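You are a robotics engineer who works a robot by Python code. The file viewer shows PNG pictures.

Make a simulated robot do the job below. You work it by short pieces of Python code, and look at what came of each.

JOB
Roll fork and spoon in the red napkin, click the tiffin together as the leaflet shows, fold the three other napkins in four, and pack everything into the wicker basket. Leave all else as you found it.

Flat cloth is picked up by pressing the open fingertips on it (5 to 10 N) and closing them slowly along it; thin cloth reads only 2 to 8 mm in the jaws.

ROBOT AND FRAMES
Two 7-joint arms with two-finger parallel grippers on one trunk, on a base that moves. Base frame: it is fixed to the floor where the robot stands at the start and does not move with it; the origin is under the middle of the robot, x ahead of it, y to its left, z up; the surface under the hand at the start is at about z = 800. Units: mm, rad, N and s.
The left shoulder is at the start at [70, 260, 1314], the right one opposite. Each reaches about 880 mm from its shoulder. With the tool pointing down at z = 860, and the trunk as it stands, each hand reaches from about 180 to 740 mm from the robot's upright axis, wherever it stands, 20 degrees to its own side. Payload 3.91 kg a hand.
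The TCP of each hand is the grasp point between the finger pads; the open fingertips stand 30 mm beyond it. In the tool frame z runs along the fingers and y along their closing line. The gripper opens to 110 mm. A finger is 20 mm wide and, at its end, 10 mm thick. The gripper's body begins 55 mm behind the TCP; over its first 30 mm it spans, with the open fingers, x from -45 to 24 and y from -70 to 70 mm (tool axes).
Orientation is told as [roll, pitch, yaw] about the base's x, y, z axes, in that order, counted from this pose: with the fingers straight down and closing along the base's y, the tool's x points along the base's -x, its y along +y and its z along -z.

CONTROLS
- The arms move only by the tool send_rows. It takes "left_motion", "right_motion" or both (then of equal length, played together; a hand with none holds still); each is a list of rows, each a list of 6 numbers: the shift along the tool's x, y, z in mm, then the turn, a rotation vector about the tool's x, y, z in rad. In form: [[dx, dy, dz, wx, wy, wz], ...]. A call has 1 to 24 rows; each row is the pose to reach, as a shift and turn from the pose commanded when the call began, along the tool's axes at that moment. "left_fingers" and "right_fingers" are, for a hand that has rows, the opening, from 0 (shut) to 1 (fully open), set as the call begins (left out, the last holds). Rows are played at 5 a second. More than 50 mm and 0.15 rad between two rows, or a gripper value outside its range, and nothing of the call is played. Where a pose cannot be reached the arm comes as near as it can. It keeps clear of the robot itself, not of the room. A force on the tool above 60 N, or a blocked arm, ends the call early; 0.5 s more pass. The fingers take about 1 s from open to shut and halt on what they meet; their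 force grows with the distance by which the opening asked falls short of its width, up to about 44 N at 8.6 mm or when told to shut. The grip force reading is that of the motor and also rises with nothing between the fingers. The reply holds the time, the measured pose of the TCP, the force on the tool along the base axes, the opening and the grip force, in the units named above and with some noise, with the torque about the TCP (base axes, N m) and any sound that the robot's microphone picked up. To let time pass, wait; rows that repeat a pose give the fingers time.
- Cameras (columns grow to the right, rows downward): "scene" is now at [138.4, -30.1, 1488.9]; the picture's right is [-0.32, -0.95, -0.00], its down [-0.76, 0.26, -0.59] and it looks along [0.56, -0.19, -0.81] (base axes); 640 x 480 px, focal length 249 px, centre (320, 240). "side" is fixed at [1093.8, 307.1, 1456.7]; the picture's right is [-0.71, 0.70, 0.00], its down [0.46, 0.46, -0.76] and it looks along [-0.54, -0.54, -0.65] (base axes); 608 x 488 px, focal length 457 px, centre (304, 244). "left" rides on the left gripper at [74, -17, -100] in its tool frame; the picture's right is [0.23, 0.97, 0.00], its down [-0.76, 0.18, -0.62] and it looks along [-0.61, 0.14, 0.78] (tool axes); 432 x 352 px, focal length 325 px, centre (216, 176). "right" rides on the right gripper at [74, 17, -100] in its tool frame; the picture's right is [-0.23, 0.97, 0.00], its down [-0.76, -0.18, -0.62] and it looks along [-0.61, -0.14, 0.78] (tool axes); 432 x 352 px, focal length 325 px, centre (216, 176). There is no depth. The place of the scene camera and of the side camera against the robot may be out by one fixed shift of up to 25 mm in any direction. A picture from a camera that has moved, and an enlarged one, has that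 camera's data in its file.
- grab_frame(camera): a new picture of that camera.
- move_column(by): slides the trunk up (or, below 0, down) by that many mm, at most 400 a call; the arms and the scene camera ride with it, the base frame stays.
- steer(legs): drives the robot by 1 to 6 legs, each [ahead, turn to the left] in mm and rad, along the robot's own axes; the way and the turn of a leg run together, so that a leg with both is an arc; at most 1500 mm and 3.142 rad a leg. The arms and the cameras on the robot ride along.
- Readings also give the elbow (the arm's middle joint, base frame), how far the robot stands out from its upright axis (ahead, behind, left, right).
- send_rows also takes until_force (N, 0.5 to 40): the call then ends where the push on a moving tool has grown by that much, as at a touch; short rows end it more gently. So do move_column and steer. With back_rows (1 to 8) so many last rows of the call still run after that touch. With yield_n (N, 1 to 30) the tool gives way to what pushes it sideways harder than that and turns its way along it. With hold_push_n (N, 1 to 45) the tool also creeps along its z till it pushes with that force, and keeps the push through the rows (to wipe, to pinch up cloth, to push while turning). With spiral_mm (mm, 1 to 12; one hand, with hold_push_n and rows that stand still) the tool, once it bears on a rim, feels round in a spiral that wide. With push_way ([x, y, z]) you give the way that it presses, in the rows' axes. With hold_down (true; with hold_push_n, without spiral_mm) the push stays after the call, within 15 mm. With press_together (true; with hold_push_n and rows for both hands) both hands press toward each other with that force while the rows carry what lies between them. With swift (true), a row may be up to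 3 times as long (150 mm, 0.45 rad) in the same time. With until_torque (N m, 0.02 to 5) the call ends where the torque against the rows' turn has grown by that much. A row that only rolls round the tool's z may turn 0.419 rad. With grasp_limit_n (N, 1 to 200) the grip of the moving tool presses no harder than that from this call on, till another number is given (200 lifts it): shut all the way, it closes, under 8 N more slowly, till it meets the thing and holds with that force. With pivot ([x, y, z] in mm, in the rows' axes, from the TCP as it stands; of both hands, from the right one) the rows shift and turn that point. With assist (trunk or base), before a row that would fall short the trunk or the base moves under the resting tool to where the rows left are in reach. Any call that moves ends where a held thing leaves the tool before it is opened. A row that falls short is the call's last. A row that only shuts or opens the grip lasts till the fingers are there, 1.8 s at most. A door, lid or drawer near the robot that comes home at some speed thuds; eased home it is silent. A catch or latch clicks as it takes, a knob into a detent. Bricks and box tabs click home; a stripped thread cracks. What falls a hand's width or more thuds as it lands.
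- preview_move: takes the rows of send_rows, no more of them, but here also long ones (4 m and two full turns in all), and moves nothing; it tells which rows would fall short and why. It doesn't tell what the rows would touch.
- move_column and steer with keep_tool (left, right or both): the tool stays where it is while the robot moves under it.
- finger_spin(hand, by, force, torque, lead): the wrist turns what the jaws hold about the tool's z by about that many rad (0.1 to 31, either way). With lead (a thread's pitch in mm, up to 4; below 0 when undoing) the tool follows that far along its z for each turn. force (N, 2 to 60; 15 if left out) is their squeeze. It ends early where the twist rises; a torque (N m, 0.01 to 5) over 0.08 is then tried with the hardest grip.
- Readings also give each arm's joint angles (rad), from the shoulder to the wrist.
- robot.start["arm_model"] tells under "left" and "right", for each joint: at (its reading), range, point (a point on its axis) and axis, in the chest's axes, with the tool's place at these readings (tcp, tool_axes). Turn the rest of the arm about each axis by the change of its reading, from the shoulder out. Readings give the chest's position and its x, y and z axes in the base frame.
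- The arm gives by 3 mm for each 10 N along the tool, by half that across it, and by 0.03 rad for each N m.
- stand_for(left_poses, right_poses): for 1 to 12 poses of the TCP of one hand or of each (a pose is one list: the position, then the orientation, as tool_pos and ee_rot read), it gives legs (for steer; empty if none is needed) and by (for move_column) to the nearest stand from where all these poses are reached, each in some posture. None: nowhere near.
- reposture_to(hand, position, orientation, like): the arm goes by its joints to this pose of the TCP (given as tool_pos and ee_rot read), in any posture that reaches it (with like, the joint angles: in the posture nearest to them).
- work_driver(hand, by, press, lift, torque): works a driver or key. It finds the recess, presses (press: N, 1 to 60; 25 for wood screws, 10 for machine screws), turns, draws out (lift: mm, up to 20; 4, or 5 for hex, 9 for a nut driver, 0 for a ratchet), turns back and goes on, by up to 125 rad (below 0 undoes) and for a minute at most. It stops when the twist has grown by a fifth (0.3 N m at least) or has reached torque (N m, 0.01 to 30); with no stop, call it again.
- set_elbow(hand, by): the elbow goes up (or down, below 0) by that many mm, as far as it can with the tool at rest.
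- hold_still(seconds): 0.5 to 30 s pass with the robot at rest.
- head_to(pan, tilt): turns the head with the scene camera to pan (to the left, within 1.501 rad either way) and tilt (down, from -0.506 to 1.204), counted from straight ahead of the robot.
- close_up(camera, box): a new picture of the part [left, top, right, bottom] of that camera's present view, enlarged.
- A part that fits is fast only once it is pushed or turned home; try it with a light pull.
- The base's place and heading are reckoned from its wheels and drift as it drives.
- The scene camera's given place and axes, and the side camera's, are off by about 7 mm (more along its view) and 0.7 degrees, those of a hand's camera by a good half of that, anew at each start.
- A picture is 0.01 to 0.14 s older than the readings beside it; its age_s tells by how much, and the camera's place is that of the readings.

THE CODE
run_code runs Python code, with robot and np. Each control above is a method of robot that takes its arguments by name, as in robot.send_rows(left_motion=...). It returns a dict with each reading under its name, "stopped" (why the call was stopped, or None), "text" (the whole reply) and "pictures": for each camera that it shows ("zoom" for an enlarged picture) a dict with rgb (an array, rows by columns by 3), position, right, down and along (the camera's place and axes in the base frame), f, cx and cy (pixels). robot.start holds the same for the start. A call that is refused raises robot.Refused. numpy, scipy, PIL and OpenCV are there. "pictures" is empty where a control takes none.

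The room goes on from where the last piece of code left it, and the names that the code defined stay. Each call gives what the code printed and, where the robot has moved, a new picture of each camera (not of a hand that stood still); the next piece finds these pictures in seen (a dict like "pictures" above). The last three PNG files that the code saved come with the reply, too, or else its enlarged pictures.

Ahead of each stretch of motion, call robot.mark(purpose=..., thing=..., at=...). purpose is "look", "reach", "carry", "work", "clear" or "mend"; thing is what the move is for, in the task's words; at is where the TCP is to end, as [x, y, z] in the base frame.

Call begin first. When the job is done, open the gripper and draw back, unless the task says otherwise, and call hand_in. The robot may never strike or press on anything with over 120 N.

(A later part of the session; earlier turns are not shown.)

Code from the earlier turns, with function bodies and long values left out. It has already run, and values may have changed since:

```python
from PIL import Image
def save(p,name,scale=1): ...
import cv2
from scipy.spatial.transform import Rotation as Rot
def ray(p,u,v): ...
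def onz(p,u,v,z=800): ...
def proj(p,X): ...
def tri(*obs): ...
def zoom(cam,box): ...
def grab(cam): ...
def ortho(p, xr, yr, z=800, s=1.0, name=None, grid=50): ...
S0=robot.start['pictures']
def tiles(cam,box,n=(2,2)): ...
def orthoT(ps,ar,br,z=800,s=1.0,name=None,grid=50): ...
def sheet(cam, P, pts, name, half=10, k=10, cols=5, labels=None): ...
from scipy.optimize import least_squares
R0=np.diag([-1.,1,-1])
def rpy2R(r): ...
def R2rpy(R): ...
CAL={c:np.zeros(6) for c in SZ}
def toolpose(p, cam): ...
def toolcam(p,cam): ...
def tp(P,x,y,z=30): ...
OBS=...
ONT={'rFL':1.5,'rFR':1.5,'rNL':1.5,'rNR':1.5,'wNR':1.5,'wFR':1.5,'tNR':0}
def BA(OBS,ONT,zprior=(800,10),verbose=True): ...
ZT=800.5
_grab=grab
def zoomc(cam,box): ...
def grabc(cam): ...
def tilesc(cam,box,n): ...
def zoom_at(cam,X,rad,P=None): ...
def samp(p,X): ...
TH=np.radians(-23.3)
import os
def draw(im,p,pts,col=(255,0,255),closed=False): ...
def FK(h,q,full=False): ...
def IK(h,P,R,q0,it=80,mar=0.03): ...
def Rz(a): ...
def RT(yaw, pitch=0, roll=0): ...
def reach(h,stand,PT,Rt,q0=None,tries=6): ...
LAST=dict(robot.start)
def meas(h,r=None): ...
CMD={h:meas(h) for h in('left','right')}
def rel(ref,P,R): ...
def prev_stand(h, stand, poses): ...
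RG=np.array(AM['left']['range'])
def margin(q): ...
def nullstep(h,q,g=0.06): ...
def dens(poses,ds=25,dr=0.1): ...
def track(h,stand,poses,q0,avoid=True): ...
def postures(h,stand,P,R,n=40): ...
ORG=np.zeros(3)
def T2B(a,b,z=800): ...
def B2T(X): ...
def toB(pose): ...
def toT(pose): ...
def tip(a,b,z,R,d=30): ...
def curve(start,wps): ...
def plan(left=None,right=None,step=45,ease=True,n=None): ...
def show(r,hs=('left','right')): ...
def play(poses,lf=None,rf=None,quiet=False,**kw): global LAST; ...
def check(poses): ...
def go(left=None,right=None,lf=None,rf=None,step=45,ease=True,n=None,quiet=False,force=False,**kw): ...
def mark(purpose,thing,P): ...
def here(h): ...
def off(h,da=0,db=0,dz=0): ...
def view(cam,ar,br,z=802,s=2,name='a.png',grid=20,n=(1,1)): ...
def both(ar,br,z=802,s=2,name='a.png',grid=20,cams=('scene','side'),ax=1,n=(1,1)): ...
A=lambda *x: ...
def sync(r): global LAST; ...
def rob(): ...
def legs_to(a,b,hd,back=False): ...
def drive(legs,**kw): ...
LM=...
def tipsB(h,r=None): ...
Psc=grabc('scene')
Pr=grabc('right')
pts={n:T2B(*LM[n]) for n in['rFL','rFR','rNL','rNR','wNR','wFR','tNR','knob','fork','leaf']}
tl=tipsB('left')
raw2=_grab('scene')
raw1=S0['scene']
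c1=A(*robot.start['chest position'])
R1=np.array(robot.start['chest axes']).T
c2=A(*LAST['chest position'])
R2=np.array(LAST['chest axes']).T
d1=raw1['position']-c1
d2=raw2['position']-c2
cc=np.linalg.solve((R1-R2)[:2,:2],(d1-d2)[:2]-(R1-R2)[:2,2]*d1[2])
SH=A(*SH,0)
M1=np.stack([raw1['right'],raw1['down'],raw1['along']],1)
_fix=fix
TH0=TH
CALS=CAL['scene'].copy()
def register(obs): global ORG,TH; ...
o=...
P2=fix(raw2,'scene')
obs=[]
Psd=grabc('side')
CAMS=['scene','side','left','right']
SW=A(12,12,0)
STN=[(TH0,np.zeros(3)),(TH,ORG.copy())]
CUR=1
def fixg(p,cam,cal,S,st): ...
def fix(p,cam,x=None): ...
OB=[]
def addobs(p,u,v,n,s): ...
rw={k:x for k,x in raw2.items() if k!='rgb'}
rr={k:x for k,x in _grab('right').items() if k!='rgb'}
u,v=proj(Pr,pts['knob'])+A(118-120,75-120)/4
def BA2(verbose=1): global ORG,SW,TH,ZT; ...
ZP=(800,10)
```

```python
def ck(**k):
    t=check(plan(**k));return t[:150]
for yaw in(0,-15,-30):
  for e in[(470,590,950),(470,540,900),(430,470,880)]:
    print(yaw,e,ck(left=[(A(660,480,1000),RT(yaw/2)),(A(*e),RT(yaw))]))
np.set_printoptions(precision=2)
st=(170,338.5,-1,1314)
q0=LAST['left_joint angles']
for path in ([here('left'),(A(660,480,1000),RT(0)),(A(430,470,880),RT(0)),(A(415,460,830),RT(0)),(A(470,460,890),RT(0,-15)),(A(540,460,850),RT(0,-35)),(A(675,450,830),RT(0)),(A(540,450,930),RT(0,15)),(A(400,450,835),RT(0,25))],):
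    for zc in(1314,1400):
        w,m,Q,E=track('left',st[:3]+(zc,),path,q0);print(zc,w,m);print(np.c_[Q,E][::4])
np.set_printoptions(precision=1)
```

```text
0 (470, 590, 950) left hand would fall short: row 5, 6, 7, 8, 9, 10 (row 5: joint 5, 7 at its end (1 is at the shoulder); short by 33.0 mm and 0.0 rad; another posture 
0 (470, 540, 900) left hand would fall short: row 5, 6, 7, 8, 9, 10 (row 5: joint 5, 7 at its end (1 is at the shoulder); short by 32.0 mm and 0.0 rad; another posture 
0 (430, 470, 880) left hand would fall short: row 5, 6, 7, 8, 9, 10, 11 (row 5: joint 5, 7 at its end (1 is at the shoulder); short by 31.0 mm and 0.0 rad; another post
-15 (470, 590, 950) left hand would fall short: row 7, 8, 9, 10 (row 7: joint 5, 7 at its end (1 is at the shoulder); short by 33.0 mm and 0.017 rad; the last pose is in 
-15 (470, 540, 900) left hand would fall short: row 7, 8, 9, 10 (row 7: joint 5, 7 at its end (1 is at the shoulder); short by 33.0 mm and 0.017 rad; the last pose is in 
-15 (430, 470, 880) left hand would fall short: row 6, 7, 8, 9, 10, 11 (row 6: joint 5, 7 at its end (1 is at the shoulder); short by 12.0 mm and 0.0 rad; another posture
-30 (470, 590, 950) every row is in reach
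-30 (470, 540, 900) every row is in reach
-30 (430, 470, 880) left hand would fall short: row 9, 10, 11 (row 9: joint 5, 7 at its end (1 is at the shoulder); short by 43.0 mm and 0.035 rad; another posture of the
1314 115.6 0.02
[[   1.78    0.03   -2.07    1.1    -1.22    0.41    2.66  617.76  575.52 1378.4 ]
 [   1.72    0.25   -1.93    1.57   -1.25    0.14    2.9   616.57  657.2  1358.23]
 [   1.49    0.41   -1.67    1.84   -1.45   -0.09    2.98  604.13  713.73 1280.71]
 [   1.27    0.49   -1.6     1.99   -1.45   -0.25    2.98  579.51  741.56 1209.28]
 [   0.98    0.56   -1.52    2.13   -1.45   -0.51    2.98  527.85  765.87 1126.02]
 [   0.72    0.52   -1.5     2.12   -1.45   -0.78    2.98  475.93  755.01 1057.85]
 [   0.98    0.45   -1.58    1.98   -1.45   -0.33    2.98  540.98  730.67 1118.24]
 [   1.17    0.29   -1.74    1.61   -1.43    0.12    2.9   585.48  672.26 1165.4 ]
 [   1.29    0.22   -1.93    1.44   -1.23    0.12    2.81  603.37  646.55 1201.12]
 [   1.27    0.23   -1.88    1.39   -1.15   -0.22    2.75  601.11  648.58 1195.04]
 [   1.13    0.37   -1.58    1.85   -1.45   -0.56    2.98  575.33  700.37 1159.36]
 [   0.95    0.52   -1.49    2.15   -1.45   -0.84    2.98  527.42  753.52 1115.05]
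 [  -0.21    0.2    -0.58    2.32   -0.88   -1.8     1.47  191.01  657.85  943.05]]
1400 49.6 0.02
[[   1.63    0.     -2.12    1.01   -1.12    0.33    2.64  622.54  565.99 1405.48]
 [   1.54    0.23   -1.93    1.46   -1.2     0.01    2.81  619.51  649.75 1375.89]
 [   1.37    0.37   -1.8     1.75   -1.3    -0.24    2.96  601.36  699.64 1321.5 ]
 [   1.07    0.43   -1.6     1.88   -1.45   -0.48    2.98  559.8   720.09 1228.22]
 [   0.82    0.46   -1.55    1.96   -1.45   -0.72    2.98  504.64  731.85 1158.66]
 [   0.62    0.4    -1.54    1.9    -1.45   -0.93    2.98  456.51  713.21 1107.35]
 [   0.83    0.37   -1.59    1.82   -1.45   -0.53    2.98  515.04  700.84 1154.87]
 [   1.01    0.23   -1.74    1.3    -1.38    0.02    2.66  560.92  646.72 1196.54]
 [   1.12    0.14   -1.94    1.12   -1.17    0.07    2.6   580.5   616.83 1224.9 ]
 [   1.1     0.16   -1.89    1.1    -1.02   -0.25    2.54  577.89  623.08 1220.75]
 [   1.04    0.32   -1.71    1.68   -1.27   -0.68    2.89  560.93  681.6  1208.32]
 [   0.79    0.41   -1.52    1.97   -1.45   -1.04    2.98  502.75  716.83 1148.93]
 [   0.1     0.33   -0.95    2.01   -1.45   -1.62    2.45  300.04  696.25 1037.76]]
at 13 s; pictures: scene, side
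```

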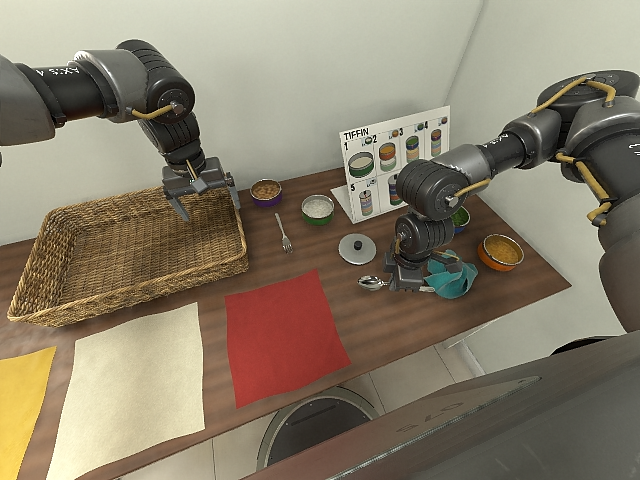

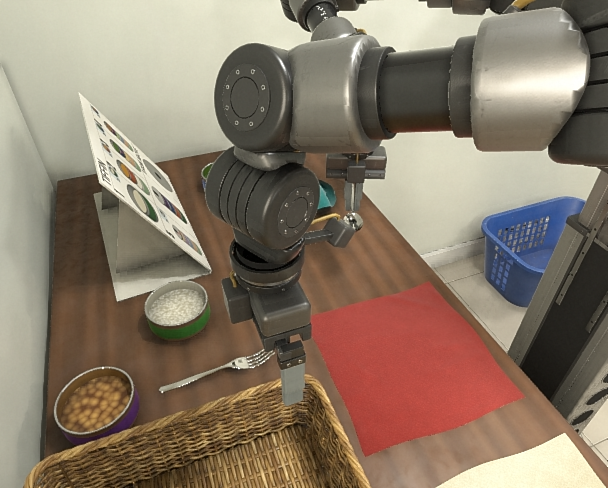

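```python
def swivel(h,pt):
    s=pt[1];e=pt[3];w=pt[4];n=(w-s)/np.linalg.norm(w-s);d=A(0,0,-1);d=d-n*(d@n);d/=np.linalg.norm(d)
    o=np.cross(n,d)*(1 if h=='left' else -1)
    return np.arctan2((e-s)@o,(e-s)@d)
def IKs(h,P,R,psi,q):
    q=np.array(q,float)
    for k in range(30):
        p,r,ax,pt=FK(h,q,True);s0=swivel(h,pt)
        e=np.concatenate([(P-p)/300,Rot.from_matrix(R@r.T).as_rotvec(),[psi-s0]])
        if np.linalg.norm(e)<3e-3:return q,True
        g=np.zeros(7)
        for i in range(4):
            pp=pt.copy()
            for j in range(i+1,5): pp[j]=pt[j]+1e-4*np.cross(ax[i],pt[j]-pt[i])
            g[i]=(swivel(h,pp)-s0)/1e-4
        J=np.vstack([np.cross(ax,p-pt).T/300,ax.T,g]);dq=J.T@np.linalg.solve(J@J.T+1e-4*np.eye(7),e)
        q=q+dq*min(1,0.35/np.abs(dq).max())
    return q,False
def manifold(h,stand,P,R,psis=range(0,121,10)):
    a,b,hd,zc=stand;M=Rz(np.radians(hd)).T;Pl=M@(np.array(P,float)-[a,b,zc]);Rl=M@R
    q=A(.3,0,-.3,1.4,0,-1.5,0);out={}
    for ps in psis:
        q2,ok=IKs(h,Pl,Rl,np.radians(ps),q)
        if not ok and not out:
            q2,ok=IKs(h,Pl,Rl,np.radians(ps),A(.3,0,-.3,1.4,0,-1.2,2.5))
        if ok:
            q=q2;qq=q.copy();qq[6]=(qq[6]+np.pi)%(2*np.pi)-np.pi;out[ps]=qq
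    return out
def fmap(h,stand,poses,psis=range(-20,121,10)):
    print('          psi',' '.join(f'{p:>4d}' for p in psis))
    for P_,R_t in poses:
        m=manifold(h,stand,P_,R_t,psis);row=[]
        for ps in psis:
            if ps not in m: row.append('   x');continue
            q=m[ps];bad=[str(i+1) for i in range(7) if not RG[i,0]+.02<q[i]<RG[i,1]-.02]
            row.append(f"{''.join(bad):>4s}" if bad else '   .')
        ks=sorted(m)
        print(f'{P_[0]:4.0f}{P_[1]:5.0f}{P_[2]:4.0f}',' '.join(row),' j7',[round(float(m[k][6]),1) for k in ks[::4]])
print(np.degrees(swivel('left',FK('left',LAST['left_joint angles'],True)[3])),np.degrees(swivel('right',FK('right',LAST['right_joint angles'],True)[3])))
for zc in(1314,1420):
  for a in (170,70):
    print('stand',a,zc)
    fmap('left',(a,340,0,zc),[(A(415,460,830),RT(0,25)),(A(415,460,830),RT(0)),(A(470,460,890),RT(0,-15)),(A(540,460,850),RT(0,-35)),(A(675,450,830),RT(0)),(A(540,450,930),RT(0,20)),(A(400,450,835),RT(0,45))])
```

```text
118.31079661978336 108.3720568933319
stand 170 1314
          psi  -20  -10    0   10   20   30   40   50   60   70   80   90  100  110  120
 415  460 830    5    5    5    5    5    5    5    5    5    5    5    5   35  235  235  j7 [-1.1, -1.2, -1.3, -1.4]
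 415  460 830    5    5    5    5    5    5    5    5    5    5    5    5    5    5    5  j7 [-2.4, -2.6, -2.7, -2.6]
 470  460 890    6    6    6    6    6    6    6    6    6   56   56   56   56   56   56  j7 [0.4, 0.3, 0.2, 0.2]
 540  460 850    6    6    6    6    6    6    6    6   56   56   56   56   56   56   56  j7 [0.4, -0.1, -0.4, -0.5]
 675  450 830   25    5    5    5    .    .   56   56   56   56   56   56   56   56   56  j7 [-1.7, -0.3, -0.8, -0.7]
 540  450 930   25    5    5    5    5    5    5    5    5    5    5    5    5    5    5  j7 [-2.3, -2.4, -2.4, -2.4]
 400  450 835    5    5    5    5    5    5    5    5   35   35  235  235  235  235  235  j7 [-0.4, -0.4, -0.6, -0.8]
stand 70 1314
          psi  -20  -10    0   10   20   30   40   50   60   70   80   90  100  110  120
 415  460 830    5    5    5    5    5    5    5    5    5    5    5    5    5    5    5  j7 [-1.3, -1.5, -2.4, -2.4]
 415  460 830    5    5    5    5    5   57   57   57   57   57   57   57   57   57    5  j7 [-2.4, -3.0, 3.1, -3.0]
 470  460 890    6    6    6    6    6    6    6    6    6   56   56   56   56   56   56  j7 [0.4, 0.1, -0.2, -0.2]
 540  460 850    6    6    6    6    6    6    6    6   56   56   56   56 3456 3456 3456  j7 [0.4, -0.3, -0.9, 1.8]
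 675  450 830    2    .    .    x    x    x    x    x    x    x    x    x    x    x    x  j7 [-1.0]
 540  450 930   25    5    5    5    5    5   57   57   57   57   57   57   57    5    5  j7 [-2.2, -2.8, -3.1, -3.0]
 400  450 835    .    .    5    5    5    5    5    5    5    5    5    5   35   35  235  j7 [-0.4, -0.4, -0.5, -1.1]
stand 170 1420
          psi  -20  -10    0   10   20   30   40   50   60   70   80   90  100  110  120
 415  460 830    .    .    .    .    .    .    .    .    .    .    .    .    x    x    x  j7 [-0.0, 0.4, 0.8]
 415  460 830    5    5    5    5    5    5    5    5    5    5   57   57   57   57    5  j7 [-1.3, 2.7, 2.8, -3.1]
 470  460 890    5    5    5   57   57    5    5    5    5    5    5   57   57   57   57  j7 [-2.5, 3.0, 2.9, 3.1]
 540  460 850    6    6    6    6    6    6   56   56   56 3456 3456 3456  346  346  346  j7 [0.5, -0.6, -1.1, -1.0]
 675  450 830    .    .    .    .    .    .    .    .    .    .    .    .    .    .    .  j7 [-0.8, 1.5, 2.0, 2.5]
 540  450 930    5    5    5    5    5    5    5    5    5    5    5    5    5    5    5  j7 [-1.5, -2.2, -2.9, -2.8]
 400  450 835    .    5    5    5    5    5    5   35   35   35   35  235  235  235  235  j7 [0.2, 0.3, -0.3, -1.3]
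stand 70 1420
          psi  -20  -10    0   10   20   30   40   50   60   70   80   90  100  110  120
 415  460 830    .    .    .    .    .    .    .    .    .    .    .    .    .    7    7  j7 [-0.2, 0.4, 1.1, 2.8]
 415  460 830    5    5    5    5    5    5   56   56   56   56   56   56   56   56   56  j7 [-1.3, -1.0, -0.7, -0.4]
 470  460 890    5    5    5    5    5    5    5    5    5    5    5    5    5    5    5  j7 [-2.1, 2.6, 2.6, 2.8]
 540  460 850    x    .    x    x    x    x    x    x    x    x    x    x    x    x    x  j7 [0.3]
 675  450 830    x    .    .    .    .    x    x    x    x    x    x    x    x    x    x  j7 [-0.1]
 540  450 930    5    5    5    5    5    5    5    5    5   56   56   56   56   56   56  j7 [-1.3, -1.1, -0.7, -0.4]
 400  450 835    .    .    .    .    .    .    .    5    5    5    5    5   35   35   35  j7 [0.1, 0.4, 0.6, 0.8]
at 13 s; pictures: none, as the robot has not moved
```

```python
def rotm(a,d):
    K=np.array([[0,-a[2],a[1]],[a[2],0,-a[0]],[-a[1],a[0],0]]);return np.eye(3)+np.sin(d)*K+(1-np.cos(d))*K@K
ZERO={}
for h in('left','right'):
    p,r,ax,pt=FK(h,np.zeros(7),True);ZERO[h]=(p,r,ax,pt)
    print(h,p,r.round(2).tolist());print(np.c_[ax.round(2)*100,pt])
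```

```text
left [  69.9  260.4 -877.9] [[-1.0, 0.0, 0.0], [0.0, 1.0, 0.0], [-0.0, 0.0, -1.0]]
[[   0.  -100.     0.    69.7  188.     0.1]
 [ 100.     0.     0.    69.7  260.3    0.1]
 [  -0.    -0.   100.    69.7  260.3 -113.5]
 [  -0.  -100.    -0.   100.8  260.4 -378.3]
 [ 100.    -0.     0.    69.7  260.3 -610.4]
 [  -0.  -100.    -0.    69.8  260.3 -687.9]
 [  -0.    -0.   100.    69.8  260.3 -742.9]]
right [  69.7 -260.1 -878. ] [[-1.0, 0.0, 0.0], [0.0, 1.0, -0.0], [-0.0, -0.0, -1.0]]
[[   0.  -100.     0.    69.7 -187.6    0.1]
 [-100.    -0.    -0.    69.7 -260.     0.1]
 [   0.    -0.  -100.    69.7 -259.9 -113.5]
 [   0.  -100.     0.   100.7 -260.  -378.3]
 [-100.    -0.    -0.    69.7 -260.  -610.4]
 [   0.  -100.     0.    69.8 -260.  -688. ]
 [   0.    -0.  -100.    69.7 -260.1 -743. ]]
at 13 s; pictures: none, as the robot has not moved
```

```python
MY=np.diag([1.,-1,1]);Q7=np.linspace(-3,3,61)
def sols(h,P,R,q7s=Q7,mar=0.03):
    G=R@R0.T;P=np.array(P,float)
    if h=='right':G=MY@G@MY;P=MY@P
    S=A(69.7,260.2,0);d=G.T@(S-(P+190*G[:,2]))
    q6=np.linspace(-2.007+mar,2.007-mar,161)
    def ev(q7,q6):
        c,s=np.cos(q7),np.sin(q7);x=c*d[0]-s*d[1];y=s*d[0]+c*d[1];z=d[2]
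        c,s=np.cos(q6),np.sin(q6);X=c*x-s*z;Z=s*x+c*z-77.5;Y=y+0*X
        D2=X*X+Y*Y+Z*Z;l1=np.hypot(31,378.3);l2=np.hypot(31,232.1)
        cs=(D2-l1*l1-l2*l2)/(2*l1*l2);q4=np.arccos(np.clip(cs,-1,1))+np.arctan2(31,378.3)+np.arctan2(31,232.1)
        vx=31-31*np.cos(q4)+378.3*np.sin(q4);vz=232.1+31*np.sin(q4)+378.3*np.cos(q4)
        return np.where(np.abs(cs)<1,X-vx,np.nan),q4,np.arctan2(Y*np.sign(vz),Z*np.sign(vz))
    f=ev(q7s[:,None],q6[None,:])[0];out=[]
    for i,j in zip(*np.where(f[:,:-1]*f[:,1:]<0)):
        t=f[i,j]/(f[i,j]-f[i,j+1]);a6=q6[j]+t*(q6[1]-q6[0]);_,a4,a5=ev(q7s[i],a6)
        F3=G@rotm((0,0,1),-q7s[i])@rotm((0,1,0),a6)@rotm((1,0,0),-a5)@rotm((0,1,0),a4)
        a2=np.arcsin(-F3[1,2]);a1=-np.arctan2(F3[0,2],F3[2,2]);a3=np.arctan2(F3[1,0],F3[1,1])
        q=A(a1,a2,a3,a4,a5,a6,q7s[i])
        if margin(q)>=mar:out.append(q)
    return np.array(out).reshape(-1,7)
def local(stand,P,R):
    a,b,hd,zc=stand;M=Rz(np.radians(hd)).T;return M@(np.array(P,float)-[a,b,zc]),M@R
def fmap(h,stand,poses):
    print(' '*22+'-3        -2        -1        0         1         2         3')
    for P_,R_t in poses:
        s=sols(h,*local(stand,P_,R_t));row=[' ']*61
        for q in s: row[int(round((q[6]+3)*10))]='O' if q[2]<-1.3 else('d' if q[2]<0.7 else 'i')
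        print(f'{P_[0]:4.0f}{P_[1]:5.0f}{P_[2]:5.0f} p{np.degrees(np.arcsin(R_t[0,2])):4.0f} |'+''.join(row)+'|')
p,r=FK('left',LAST['left_joint angles']);np.set_printoptions(precision=2);print(sols('left',p,r,A(2.64)),LAST['left_joint angles']);np.set_printoptions(precision=1)
for zc in(1314,1420):
  for a in (170,70):
    print('stand',a,zc)
    fmap('left',(a,340,0,zc),[(A(415,460,830),RT(0,25)),(A(415,460,830),RT(0)),(A(470,460,890),RT(0,-15)),(A(540,460,850),RT(0,-35)),(A(675,450,830),RT(0)),(A(540,450,930),RT(0,20)),(A(400,450,835),RT(0,45))])
```

```text
[[ 1.77  0.04 -2.04  1.09 -1.24  0.39  2.64]] [1.766, 0.038, -2.035, 1.087, -1.25, 0.382, 2.637]
stand 170 1314
                      -3        -2        -1        0         1         2         3
 415  460  830 p  25 |                                                 Od          |
 415  460  830 p   0 |    O                               ddd                      |
 470  460  890 p -15 | O                                                           |
 540  460  850 p -35 |                                                          OO |
 675  450  830 p   0 |                         ddddddddddddddddd              OOOO |
 540  450  930 p  20 |                                                             |
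 400  450  835 p  45 |                         d                                   |
stand 70 1314
                      -3        -2        -1        0         1         2         3
 415  460  830 p  25 |      O                               OOOOOddddd             |
 415  460  830 p   0 | O                               dddd                        |
 470  460  890 p -15 |                                                             |
 540  460  850 p -35 |          ii                                         OOOOO   |
 675  450  830 p   0 |                     ddddddddddddddddddddddddddddddOOOOOOOO  |
 540  450  930 p  20 | O                               dddddd                      |
 400  450  835 p  45 |                        ddd                           OOOO   |
stand 170 1420
                      -3        -2        -1        0         1         2         3
 415  460  830 p  25 | OOOOOO                  dddddddOOOOOOOOOOOOOOOOOOOOOOOOOOOO |
 415  460  830 p   0 |                            ddddddddddddddddddd            O |
 470  460  890 p -15 |                                                             |
 540  460  850 p -35 |                                                      OOOOO  |
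 675  450  830 p   0 |                      ddddddddddddddddddddddddddddddOOOOOOOO |
 540  450  930 p  20 |  OO                             OOOdddddddddd               |
 400  450  835 p  45 |                          ddddddO                          O |
stand 70 1420
                      -3        -2        -1        0         1         2         3
 415  460  830 p  25 |                        ddddddddddddddOOOOOOOOOOOOOOOOOOOOOO |
 415  460  830 p   0 |                        dddddddddddddddddddddd          OOOO |
 470  460  890 p -15 |                                                         OOO |
 540  460  850 p -35 |                          ddddddddddddd                      |
 675  450  830 p   0 |                             ddddddddd                       |
 540  450  930 p  20 |                          dddddddddddddddddddddd         OOO |
 400  450  835 p  45 | OOO                      dddddddOOO                     OOO |
at 13 s; pictures: none, as the robot has not moved
```

```python
mark('carry','spoon',(590,352,838))
r=go(right=[(A(565,250,915),RT(90)),(A(590,350,868),RT(90)),(A(590,352,838.5),RT(90))],
     left=[(A(740,580,1030),RT(-5))],lf=42)
for pitch in(0,10,20):
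    print(pitch,ck(right=[(A(600,345,900),RT(100)),(A(800,262,900),RT(175,pitch)),tip(852,256,803,RT(180,pitch))]))
```

```text
left T [ 739.9  579.6 1030.4] zdir [0.0, -0.0, -1.0] open 41.8 grip 0.0 F [0.1 0.2 0.2] q [1.78, 0.5, -2.03, 1.59, -1.2, 0.18, 2.58] elb [ 588.  747. 1372.]
right T [589.7 352.  838. ] zdir [0.0, 0.0, -1.0] open 5.6 grip 26.5 F [ 0.1 -0.2 -0.2] q [1.31, -0.12, -2.01, 1.46, -1.13, -0.21, 1.57] elb [ 594.  142. 1207.]
t 15.2 chest z 1314.0 stopped None ["left joints allow a turn about the tool's z of: [5.76, -0.524]", "right joints allow a turn about the tool's z of: [1.571, -4.887]"]
0 right hand would fall short: row 13, 14 (row 13: joint 3 at its end (1 is at the shoulder); short by 32.0 mm and 0.035 rad; the last pose is in reach 
10 every row is in reach
20 every row is in reach
at 15 s; pictures: scene, right, left, side
```

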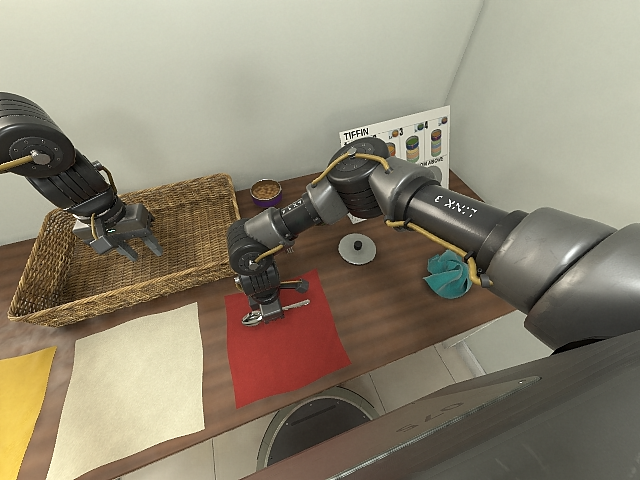

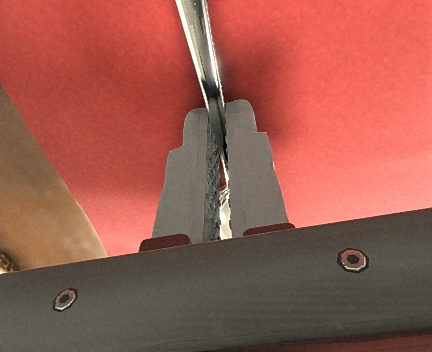

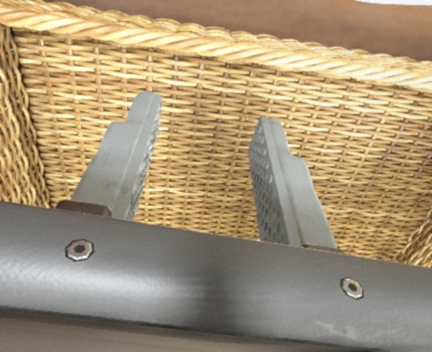

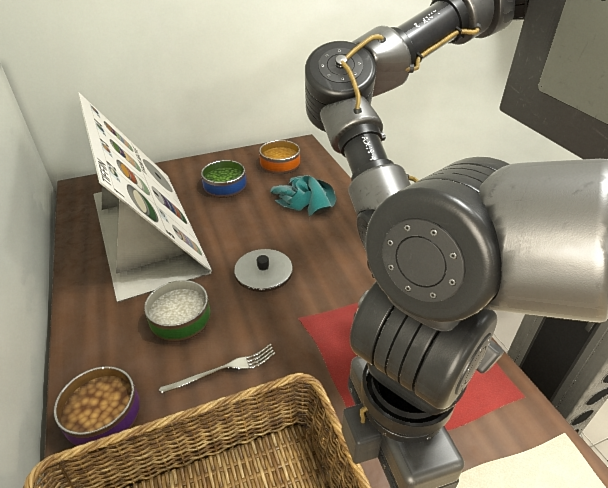

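```python
mark('clear','spoon',(590,352,838))
go(right=[off('right')],rf=26,quiet=True)
mark('reach','fork',(848,256,834))
Rf=RT(180,12)
r=go(right=[(A(592,350,880),RT(90)),(A(720,280,905),RT(140,6)),tip(845,256.5,845,Rf),tip(854,256.5,804.5,Rf)])
```

```text
right T [848.4 256.  834.4] zdir [0.2, -0.0, -0.98] open 25.6 grip 0.1 F [-0.  -0.2  0. ] q [1.26, -0.27, -2.49, 0.32, -0.78, 0.45, -0.57] elb [ 572.  190. 1181.]
t 19.4 chest z 1313.9 stopped None ["right joints allow a turn about the tool's z of: [3.665, -2.443]"]
at 19 s; pictures: scene, right, side
```

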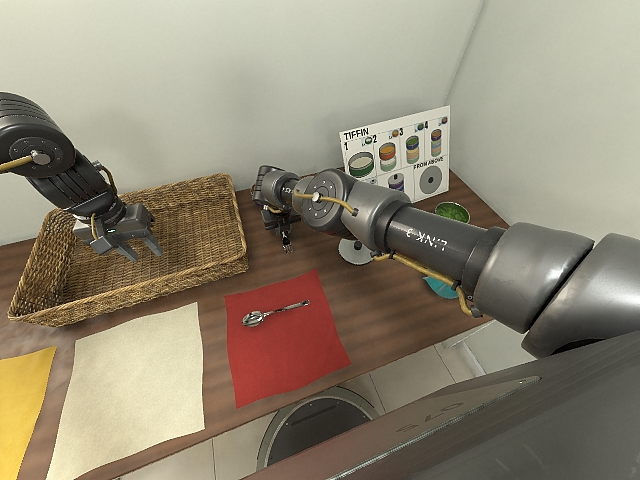

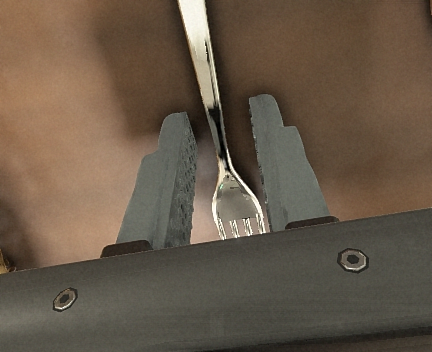

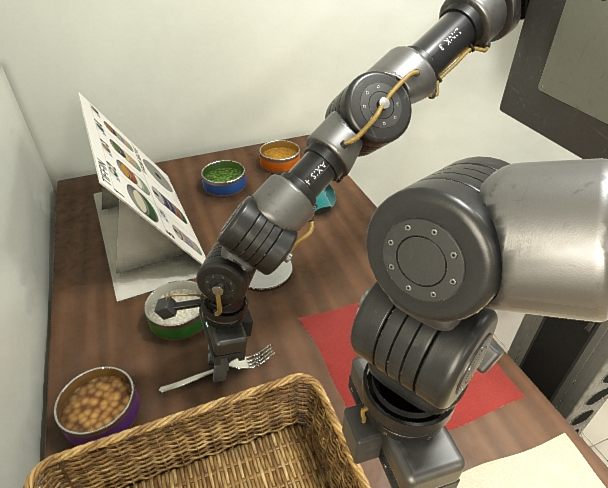

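```python
view('scene',(540,640),(230,460),z=812,s=4,grid=10)
go(right=[off('right')],rf=0,quiet=True)
Rp=Rz(-np.pi/2)@Rf
mark('carry','fork',(590,352,850))
r=go(right=[tip(848,256,850,Rf),tip(730,272,880,Rz(-np.pi/4)@Rf),tip(600,340,865,Rp),tip(590,346,835,Rp)])
```

```text
right T [589.7 351.6 863.9] zdir [-0.0, -0.21, -0.98] open 6.2 grip 35.7 F [ 0.1 -0.1 -0.5] q [1.4, -0.29, -2.1, 1.36, -1.28, -0.04, 1.67] elb [ 585.  204. 1240.]
t 24.8 chest z 1313.9 stopped None ["right joints allow a turn about the tool's z of: [1.396, -4.712]"]
at 25 s; pictures: scene, right, side, a.png
```

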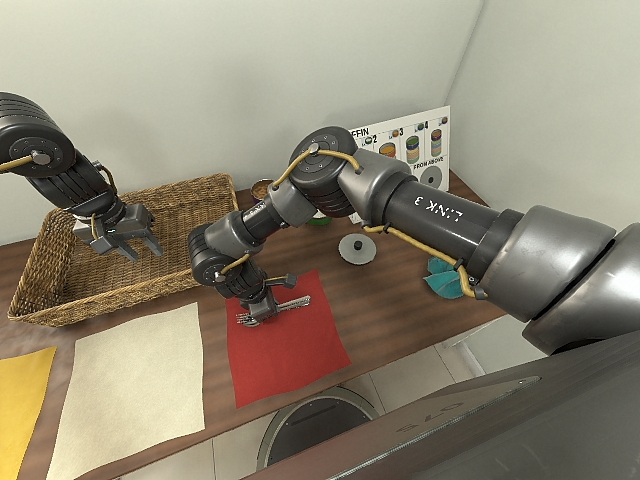

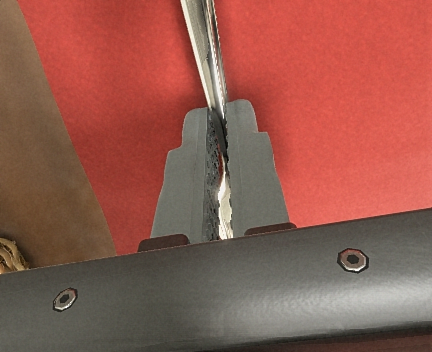

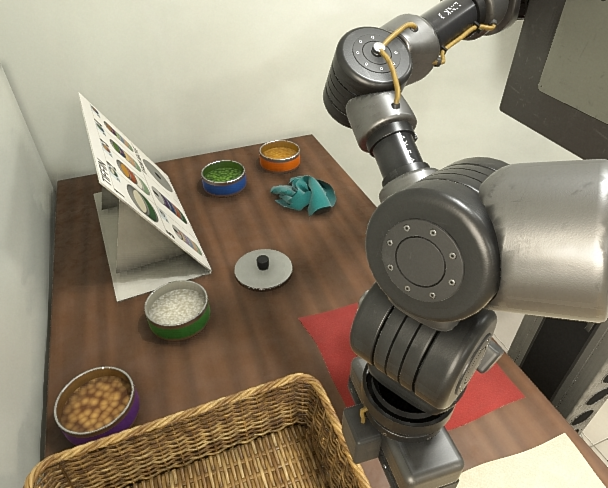

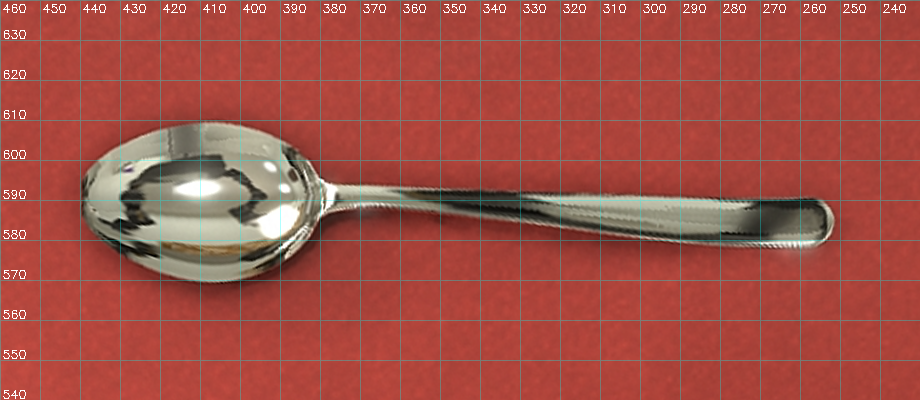

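```python
mark('carry','fork',(588,352,845))
r=go(right=[tip(588.3,346,824,Rp),tip(588.3,346,812,Rp)],step=5,ease=False,until_force=2)
save(zoomc('scene',[225,280,335,350]),'a.png')
```

```text
right T [588.6 351.9 847.3] zdir [-0.0, -0.21, -0.98] open 6.2 grip 35.2 F [ 0.3 -0.3  0.6] q [1.37, -0.3, -2.13, 1.31, -1.26, -0.05, 1.64] elb [ 581.  206. 1227.]
t 26.4 chest z 1313.9 stopped stopped in row 5 (right hand): the force on the tool changed by as much as was asked; the commanded pose now lies on the row's line, as far along as the tool got ["right joints allow a turn about the tool's z of: [1.396, -4.712]", "stopped in row 5 (right hand): the force on the tool changed by as much as was asked; the commanded pose now lies on the row's line, as far along as the tool got"]
at 26 s; pictures: scene, right, side, a.png
```

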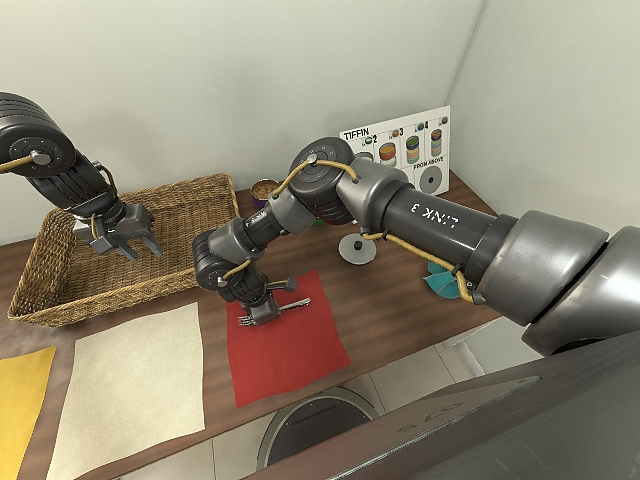

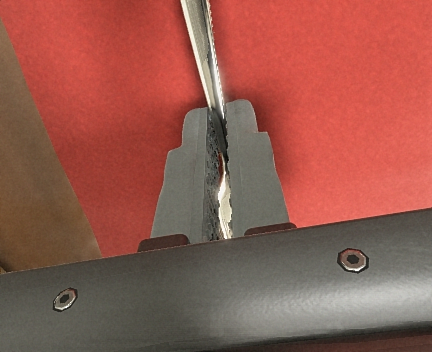

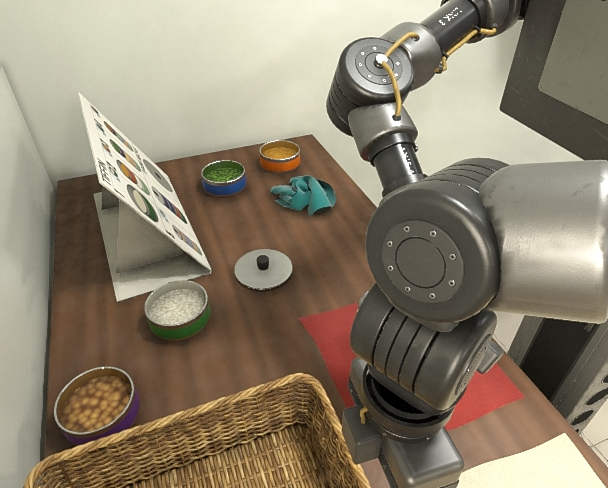

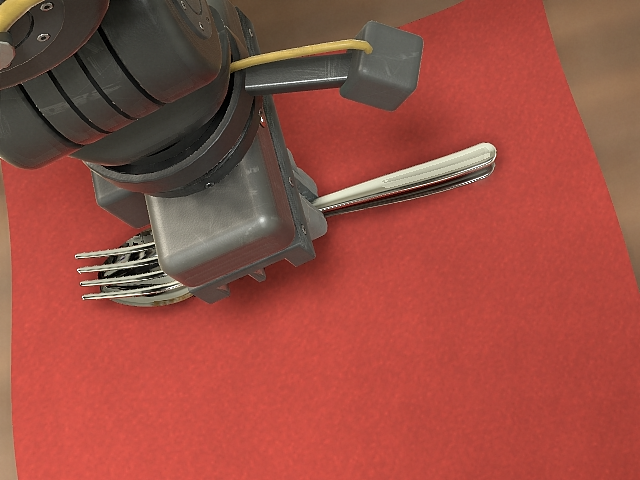

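```python
mark('clear','fork',(588,352,947))
go(right=[off('right')],rf=20,quiet=True)
r=robot.move_column(by=100);sync(r);show(r)
st=(170,338.5,-1,1414)
for h,b in(('left',435),('right',240)):
    fmap(h,st,[tip(672,b,870,RT(0,6)),tip(672,b,802,RT(0,6)),tip(630,b,855,RT(0,20)),tip(585,b,850,RT(0,35)),tip(545,b,812,RT(0,45)),tip(480,b,870,RT(0,40)),tip(415,b,802,RT(0,35)),tip(470,b,900,RT(0,25)),tip(570,b,930,RT(0,10)),tip(680,b,810,RT(0,5))])
both((520,720),(180,500),z=812,s=2.5,grid=20)
```

```text
left T [ 739.6  580.4 1129.2] zdir [0.0, -0.0, -1.0] open 41.8 grip 0.1 F [-0.2  0.1 -0.3] q [1.78, 0.5, -2.03, 1.59, -1.21, 0.18, 2.58] elb [ 588.  747. 1471.]
right T [588.1 351.  946.2] zdir [-0.0, -0.21, -0.98] open 20.4 grip 0.1 F [ 0.2 -0.2  0.2] q [1.37, -0.29, -2.13, 1.32, -1.25, -0.05, 1.65] elb [ 581.  205. 1326.]
t 29.3 chest z 1413.0 stopped None []
                      -3        -2        -1        0         1         2         3
 669  435  900 p   6 |                        dddddddddddddddddddddd         OOOOO |
 669  435  832 p   6 |                      ddddddddddddddddddddddddddddddOOOOOOOO |
 620  435  883 p  20 |                     dddddddddddddddddddddddddddddddddddOOOO |
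 568  435  875 p  35 | OOOO                   dddddddddOOOOOOOOOOOOOOOOOOOOOOOOOOO |
 524  435  833 p  45 | OOOOO                    dddddddOOOO                 OOOOOO |
 461  435  893 p  40 |                         ddd                         OOOOOO  |
 398  435  827 p  35 |                          dddddO                       OOOOO |
 457  435  927 p  25 |                                            OOOOdd           |
 565  435  960 p  10 | OO                              ddddddd                     |
 677  435  840 p   5 |                      dddddddddddddddddddddddddddddddOOOOOOO |
                      -3        -2        -1        0         1         2         3
 669  240  900 p   6 |                       ddddddddddddddddddddddd        dOOOOO |
 669  240  832 p   6 |                       dddddddddddddddddddddddddddddOOOOOOOO |
 620  240  883 p  20 |                     ddddddddddddddddddddddddddddddddddOOOOO |
 568  240  875 p  35 | OOO                    dddddddddOOOOOOOOOOOOOOOOOOOOOOOOOOO |
 524  240  833 p  45 | OOOOOO                   dddddddOOOOOOOOO            OOOOOO |
 461  240  893 p  40 |                         ddd                         OOOOOOO |
 398  240  827 p  35 |                          dddddO                      OOOOOO |
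 457  240  927 p  25 |                  d                        OOOOOdd           |
 565  240  960 p  10 | O                              dddddddd                     |
 677  240  840 p   5 |                      ddddddddddddddddddddddddddddddOOOOOOOO |
at 29 s; pictures: scene, right, left, side, a.png
```

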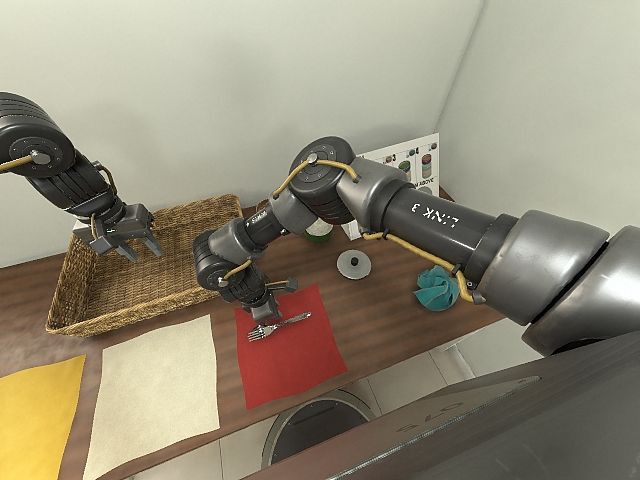

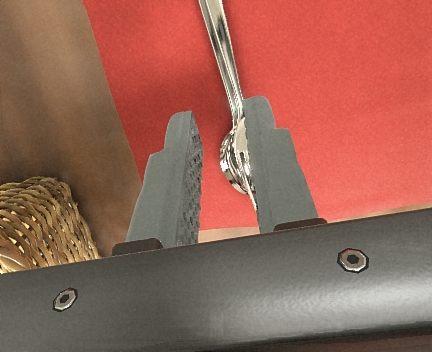

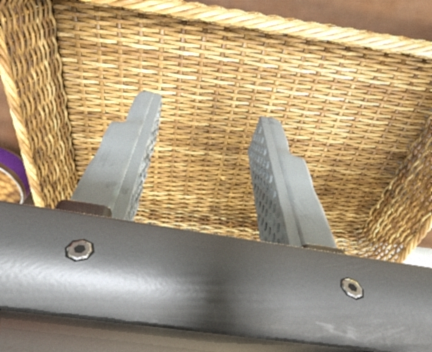

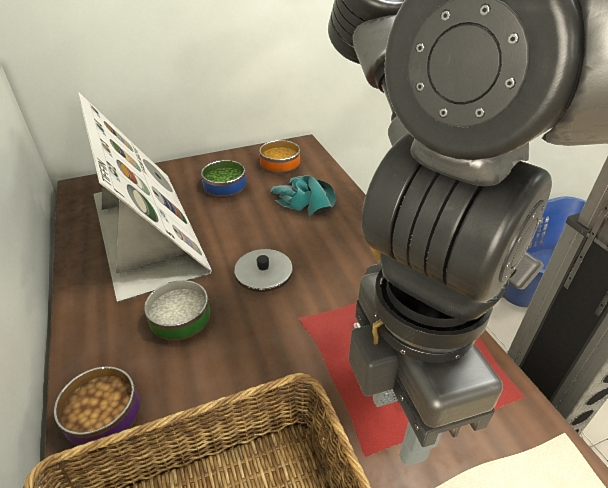

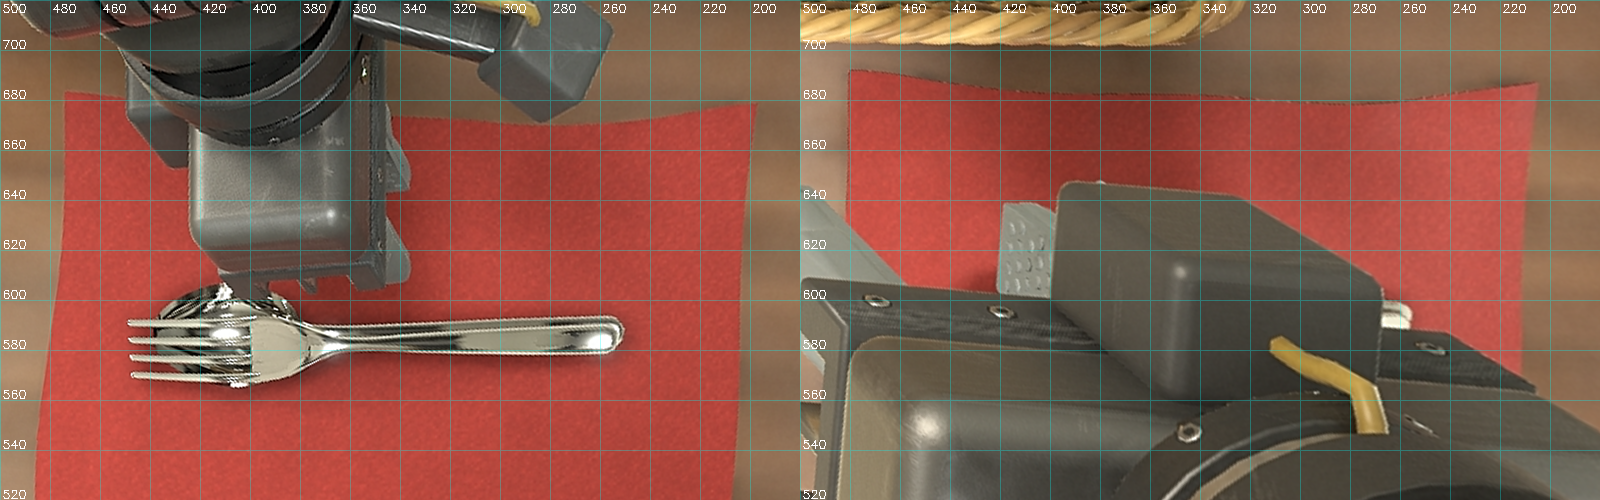

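```python
def seq(b,b2): return [tip(668,b,870,RT(0,6)),tip(672,b,802,RT(0,6)),tip(635,b2,850,RT(0,20)),tip(585,b2,848,RT(0,35)),tip(545,b2,812,RT(0,45)),tip(480,b,850,RT(0,42)),tip(415,b,802,RT(0,38)),tip(455,b2,865,RT(0,38)),tip(550,b2,905,RT(0,30)),tip(640,b2,865,RT(0,15)),tip(680,b2,810,RT(0,5))]
print(ck(left=seq(445,425)));print(ck(right=seq(230,250)))
for h,b,b2 in(('left',445,425),('right',230,250)): fmap(h,st,dens(seq(b,b2)[5:],50,0.2))
```

```text
left hand would fall short: row 5, 6, 7, 8, 9, 10, 11, 12, 13, 14, 15, 16, 17, 18, 19, 20, 21, 22, 23, 24 (row 5: the arm would meet the other arm; sh
every row is in reach
                      -3        -2        -1        0         1         2         3
 460  445  872 p  42 |                          dddd                         OOOOO |
 428  445  849 p  40 |                          ddddd                         OOOO |
 397  445  826 p  38 |                          dddddd                         OOO |
 417  435  857 p  38 |                          dddd                         OOOOO |
 437  425  889 p  38 |                         ddd                         OOOOOO  |
 469  425  903 p  35 |                       ddd                       OOOOOOOO    |
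 502  425  917 p  33 |                      d                     OOOOOOOOOdd      |
 535  425  931 p  30 |                    d                  OOOOOOOOddddd         |
 567  425  919 p  25 | OOO                             OOOOOddddddddddddd          |
 600  425  906 p  20 | O                          dddddddddddddddddddddd         O |
 632  425  894 p  15 |                        ddddddddddddddddddddddddd       dOOO |
 655  425  867 p  10 |                     dddddddddddddddddddddddddddddddddOOOOOO |
 677  425  840 p   5 |                      dddddddddddddddddddddddddddddddOOOOOOO |
                      -3        -2        -1        0         1         2         3
 460  230  872 p  42 |                         ddddd                         OOOOO |
 428  230  849 p  40 |                          ddddd                         OOOO |
 397  230  826 p  38 |                          ddddddO                        OOO |
 417  240  857 p  38 |                         ddddd                         OOOOO |
 437  250  889 p  38 |                        dddd                         OOOOOO  |
 469  250  903 p  35 |                       ddd                       OOOOOOOO    |
 502  250  917 p  33 |                      dd                   OOOOOOOOOOdd      |
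 535  250  931 p  30 |       O            d                 OOOOOOOOOddddd         |
 567  250  919 p  25 | OOO                            OOOOOdddddddddddddd          |
 600  250  906 p  20 | O                         ddddddddddddddddddddddd         O |
 632  250  894 p  15 |                       ddddddddddddddddddddddddddd     dOOOO |
 655  250  867 p  10 |                     dddddddddddddddddddddddddddddddddOOOOOO |
 677  250  840 p   5 |                       dddddddddddddddddddddddddddddOOOOOOOO |
at 29 s; pictures: scene, side
```

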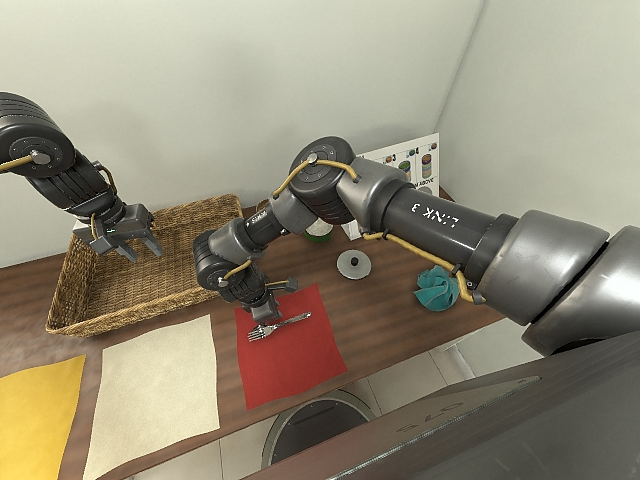

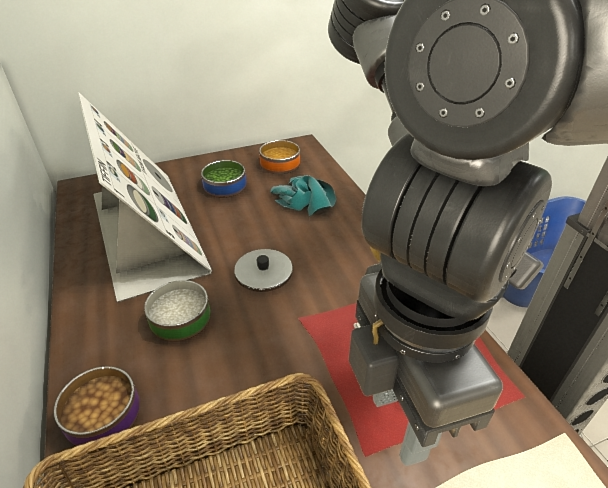

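```python
Rq=RT(0,6)
Lw=[(A(665,520,1000),RT(-3,6)),tip(668,446,860,Rq),tip(674,445,812,Rq)]
Rw=[(A(620,245,940),RT(50,3)),tip(662,230,860,Rq),tip(668,230,812,Rq)]
print(ck(left=Lw+seq(445,425)[1:],right=Rw+seq(230,250)[1:]))
mark('reach','red napkin',(672,445,832))
r=go(left=Lw,right=Rw,lf=40,rf=40)
```

```text
every row is in reach
left T [671.  444.9 842.5] zdir [0.1, 0.0, -0.99] open 38.8 grip 0.0 F [0.1 0.1 0. ] q [1.14, 0.16, -2.01, 1.23, -0.91, -0.34, 2.66] elb [ 583.  625. 1244.]
right T [665.1 230.4 842.7] zdir [0.11, -0.0, -0.99] open 40.2 grip 0.0 F [ 0.  -0.1 -0.1] q [1.1, 0.15, -1.93, 1.21, -0.96, -0.38, 2.59] elb [ 567.   43. 1233.]
t 32.5 chest z 1414.0 stopped None ["left joints allow a turn about the tool's z of: [5.934, -3.142]", "right joints allow a turn about the tool's z of: [3.142, -5.934]"]
at 32 s; pictures: scene, right, left, side
```

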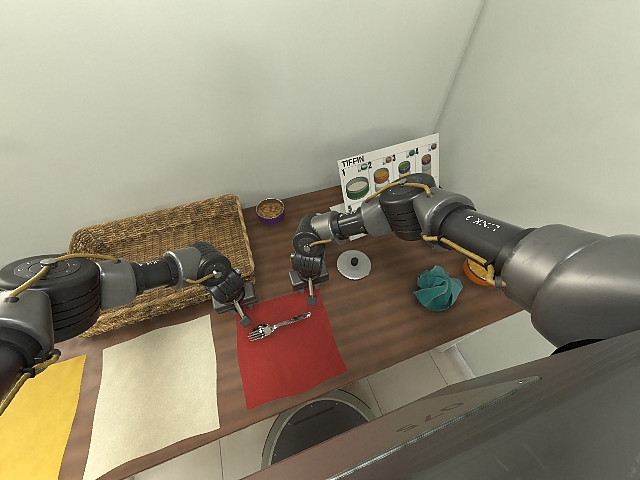

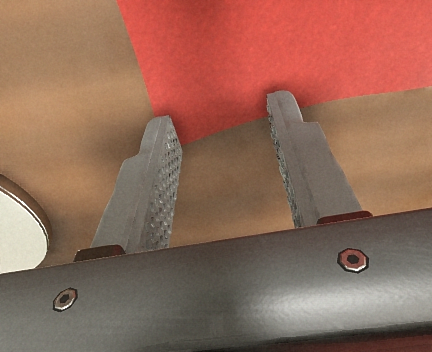

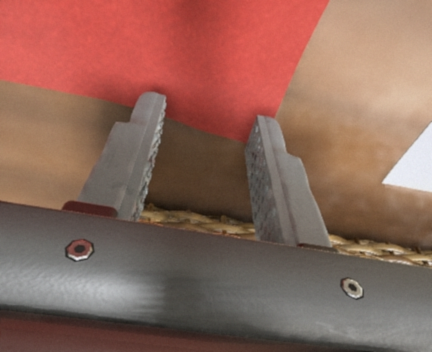

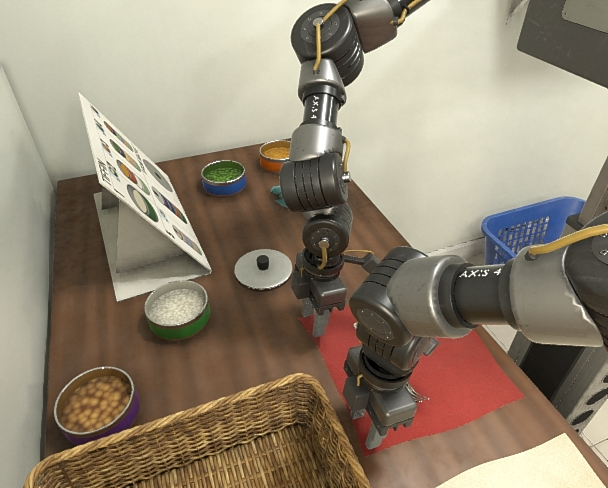

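```python
def handview(h,z=802,half=60,s=4,cen=None,p=None):
    p=p or grabc(h);P_,R_t=toT(meas(h));t=P_+30*R_t[:,2];c=t if cen is None else cen
    ar=(c[0]-half,c[0]+half);br=(c[1]-half,c[1]+half)
    orthoT(p,ar,br,z,s,'t.png',20);im=np.array(Image.open('t.png'));os.remove('t.png');o=LAST[h+'_opening']/2
    for sg in(1,-1):
        q=np.array([t+R_t@A(x,sg*y,0) for x,y in((10,o),(10,o+10),(-10,o+10),(-10,o))])
        cv2.polylines(im,[np.round(np.c_[(br[1]-q[:,1])*s,(ar[1]-q[:,0])*s]).astype(np.int32)],True,(255,255,0),1)
    return im
def hv2(name='a.png',**k): Image.fromarray(np.hstack([handview('left',**k),handview('right',**k)])).save(name)
hv2()
```

```text
at 32 s; pictures: a.png
```

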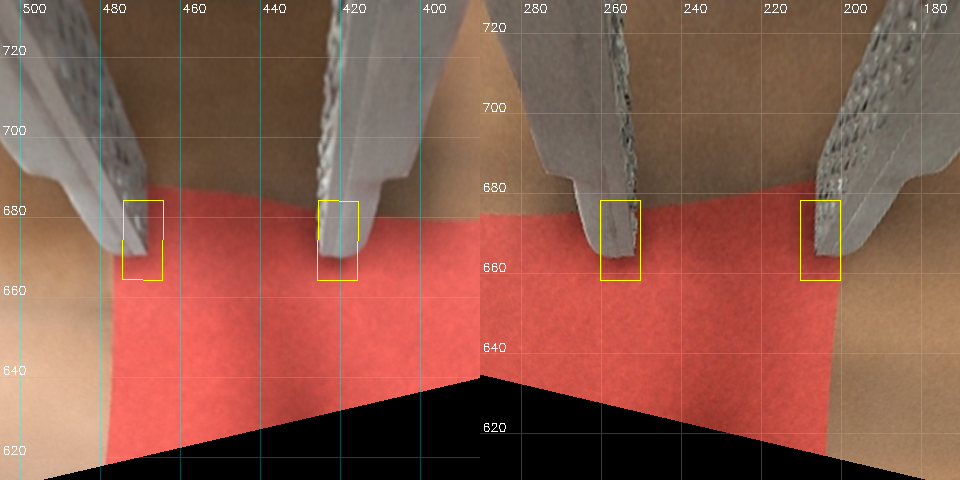

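```python
mark('work','red napkin',(671,425,832))
r=play({h:[CMD[h]]*3 for h in CMD},hold_push_n=7)
ps=plan(left=[off('left',0,-19)],right=[off('right',0,19)],n=5)
for h in ps: ps[h]+=[ps[h][-1]]*3
r=play(ps,lf=0,rf=0,hold_push_n=7,grasp_limit_n=20)
```

```text
left T [671.3 445.  835.7] zdir [0.1, 0.0, -0.99] open 38.8 grip 0.0 F [ 0.3 -0.1  0.2] q [1.13, 0.16, -2.01, 1.21, -0.9, -0.33, 2.64] elb [ 580.  623. 1240.]
right T [664.9 230.2 835.7] zdir [0.11, 0.0, -0.99] open 40.2 grip 0.1 F [ 0.1 -0.1  0. ] q [1.09, 0.14, -1.93, 1.18, -0.94, -0.38, 2.57] elb [ 565.   45. 1229.]
t 33.5 chest z 1413.9 stopped None ["left joints allow a turn about the tool's z of: [5.934, -3.142]", "right joints allow a turn about the tool's z of: [2.967, -5.934]"]
left T [671.4 425.6 836.2] zdir [0.11, 0.0, -0.99] open 0.0 grip 10.5 F [0.2 0.1 0.3] q [1.12, 0.12, -2.0, 1.17, -0.92, -0.34, 2.66] elb [ 580.  607. 1236.]
right T [665.6 249.1 836.4] zdir [0.1, 0.0, -0.99] open 0.8 grip 0.0 F [ 0.2 -0.1  0. ] q [1.08, 0.1, -1.92, 1.14, -0.96, -0.38, 2.58] elb [ 564.   62. 1226.]
t 35.6 chest z 1413.9 stopped None ["left joints allow a turn about the tool's z of: [5.934, -2.967]", "right joints allow a turn about the tool's z of: [2.793, -5.934]"]
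at 36 s; pictures: scene, right, left, side
```

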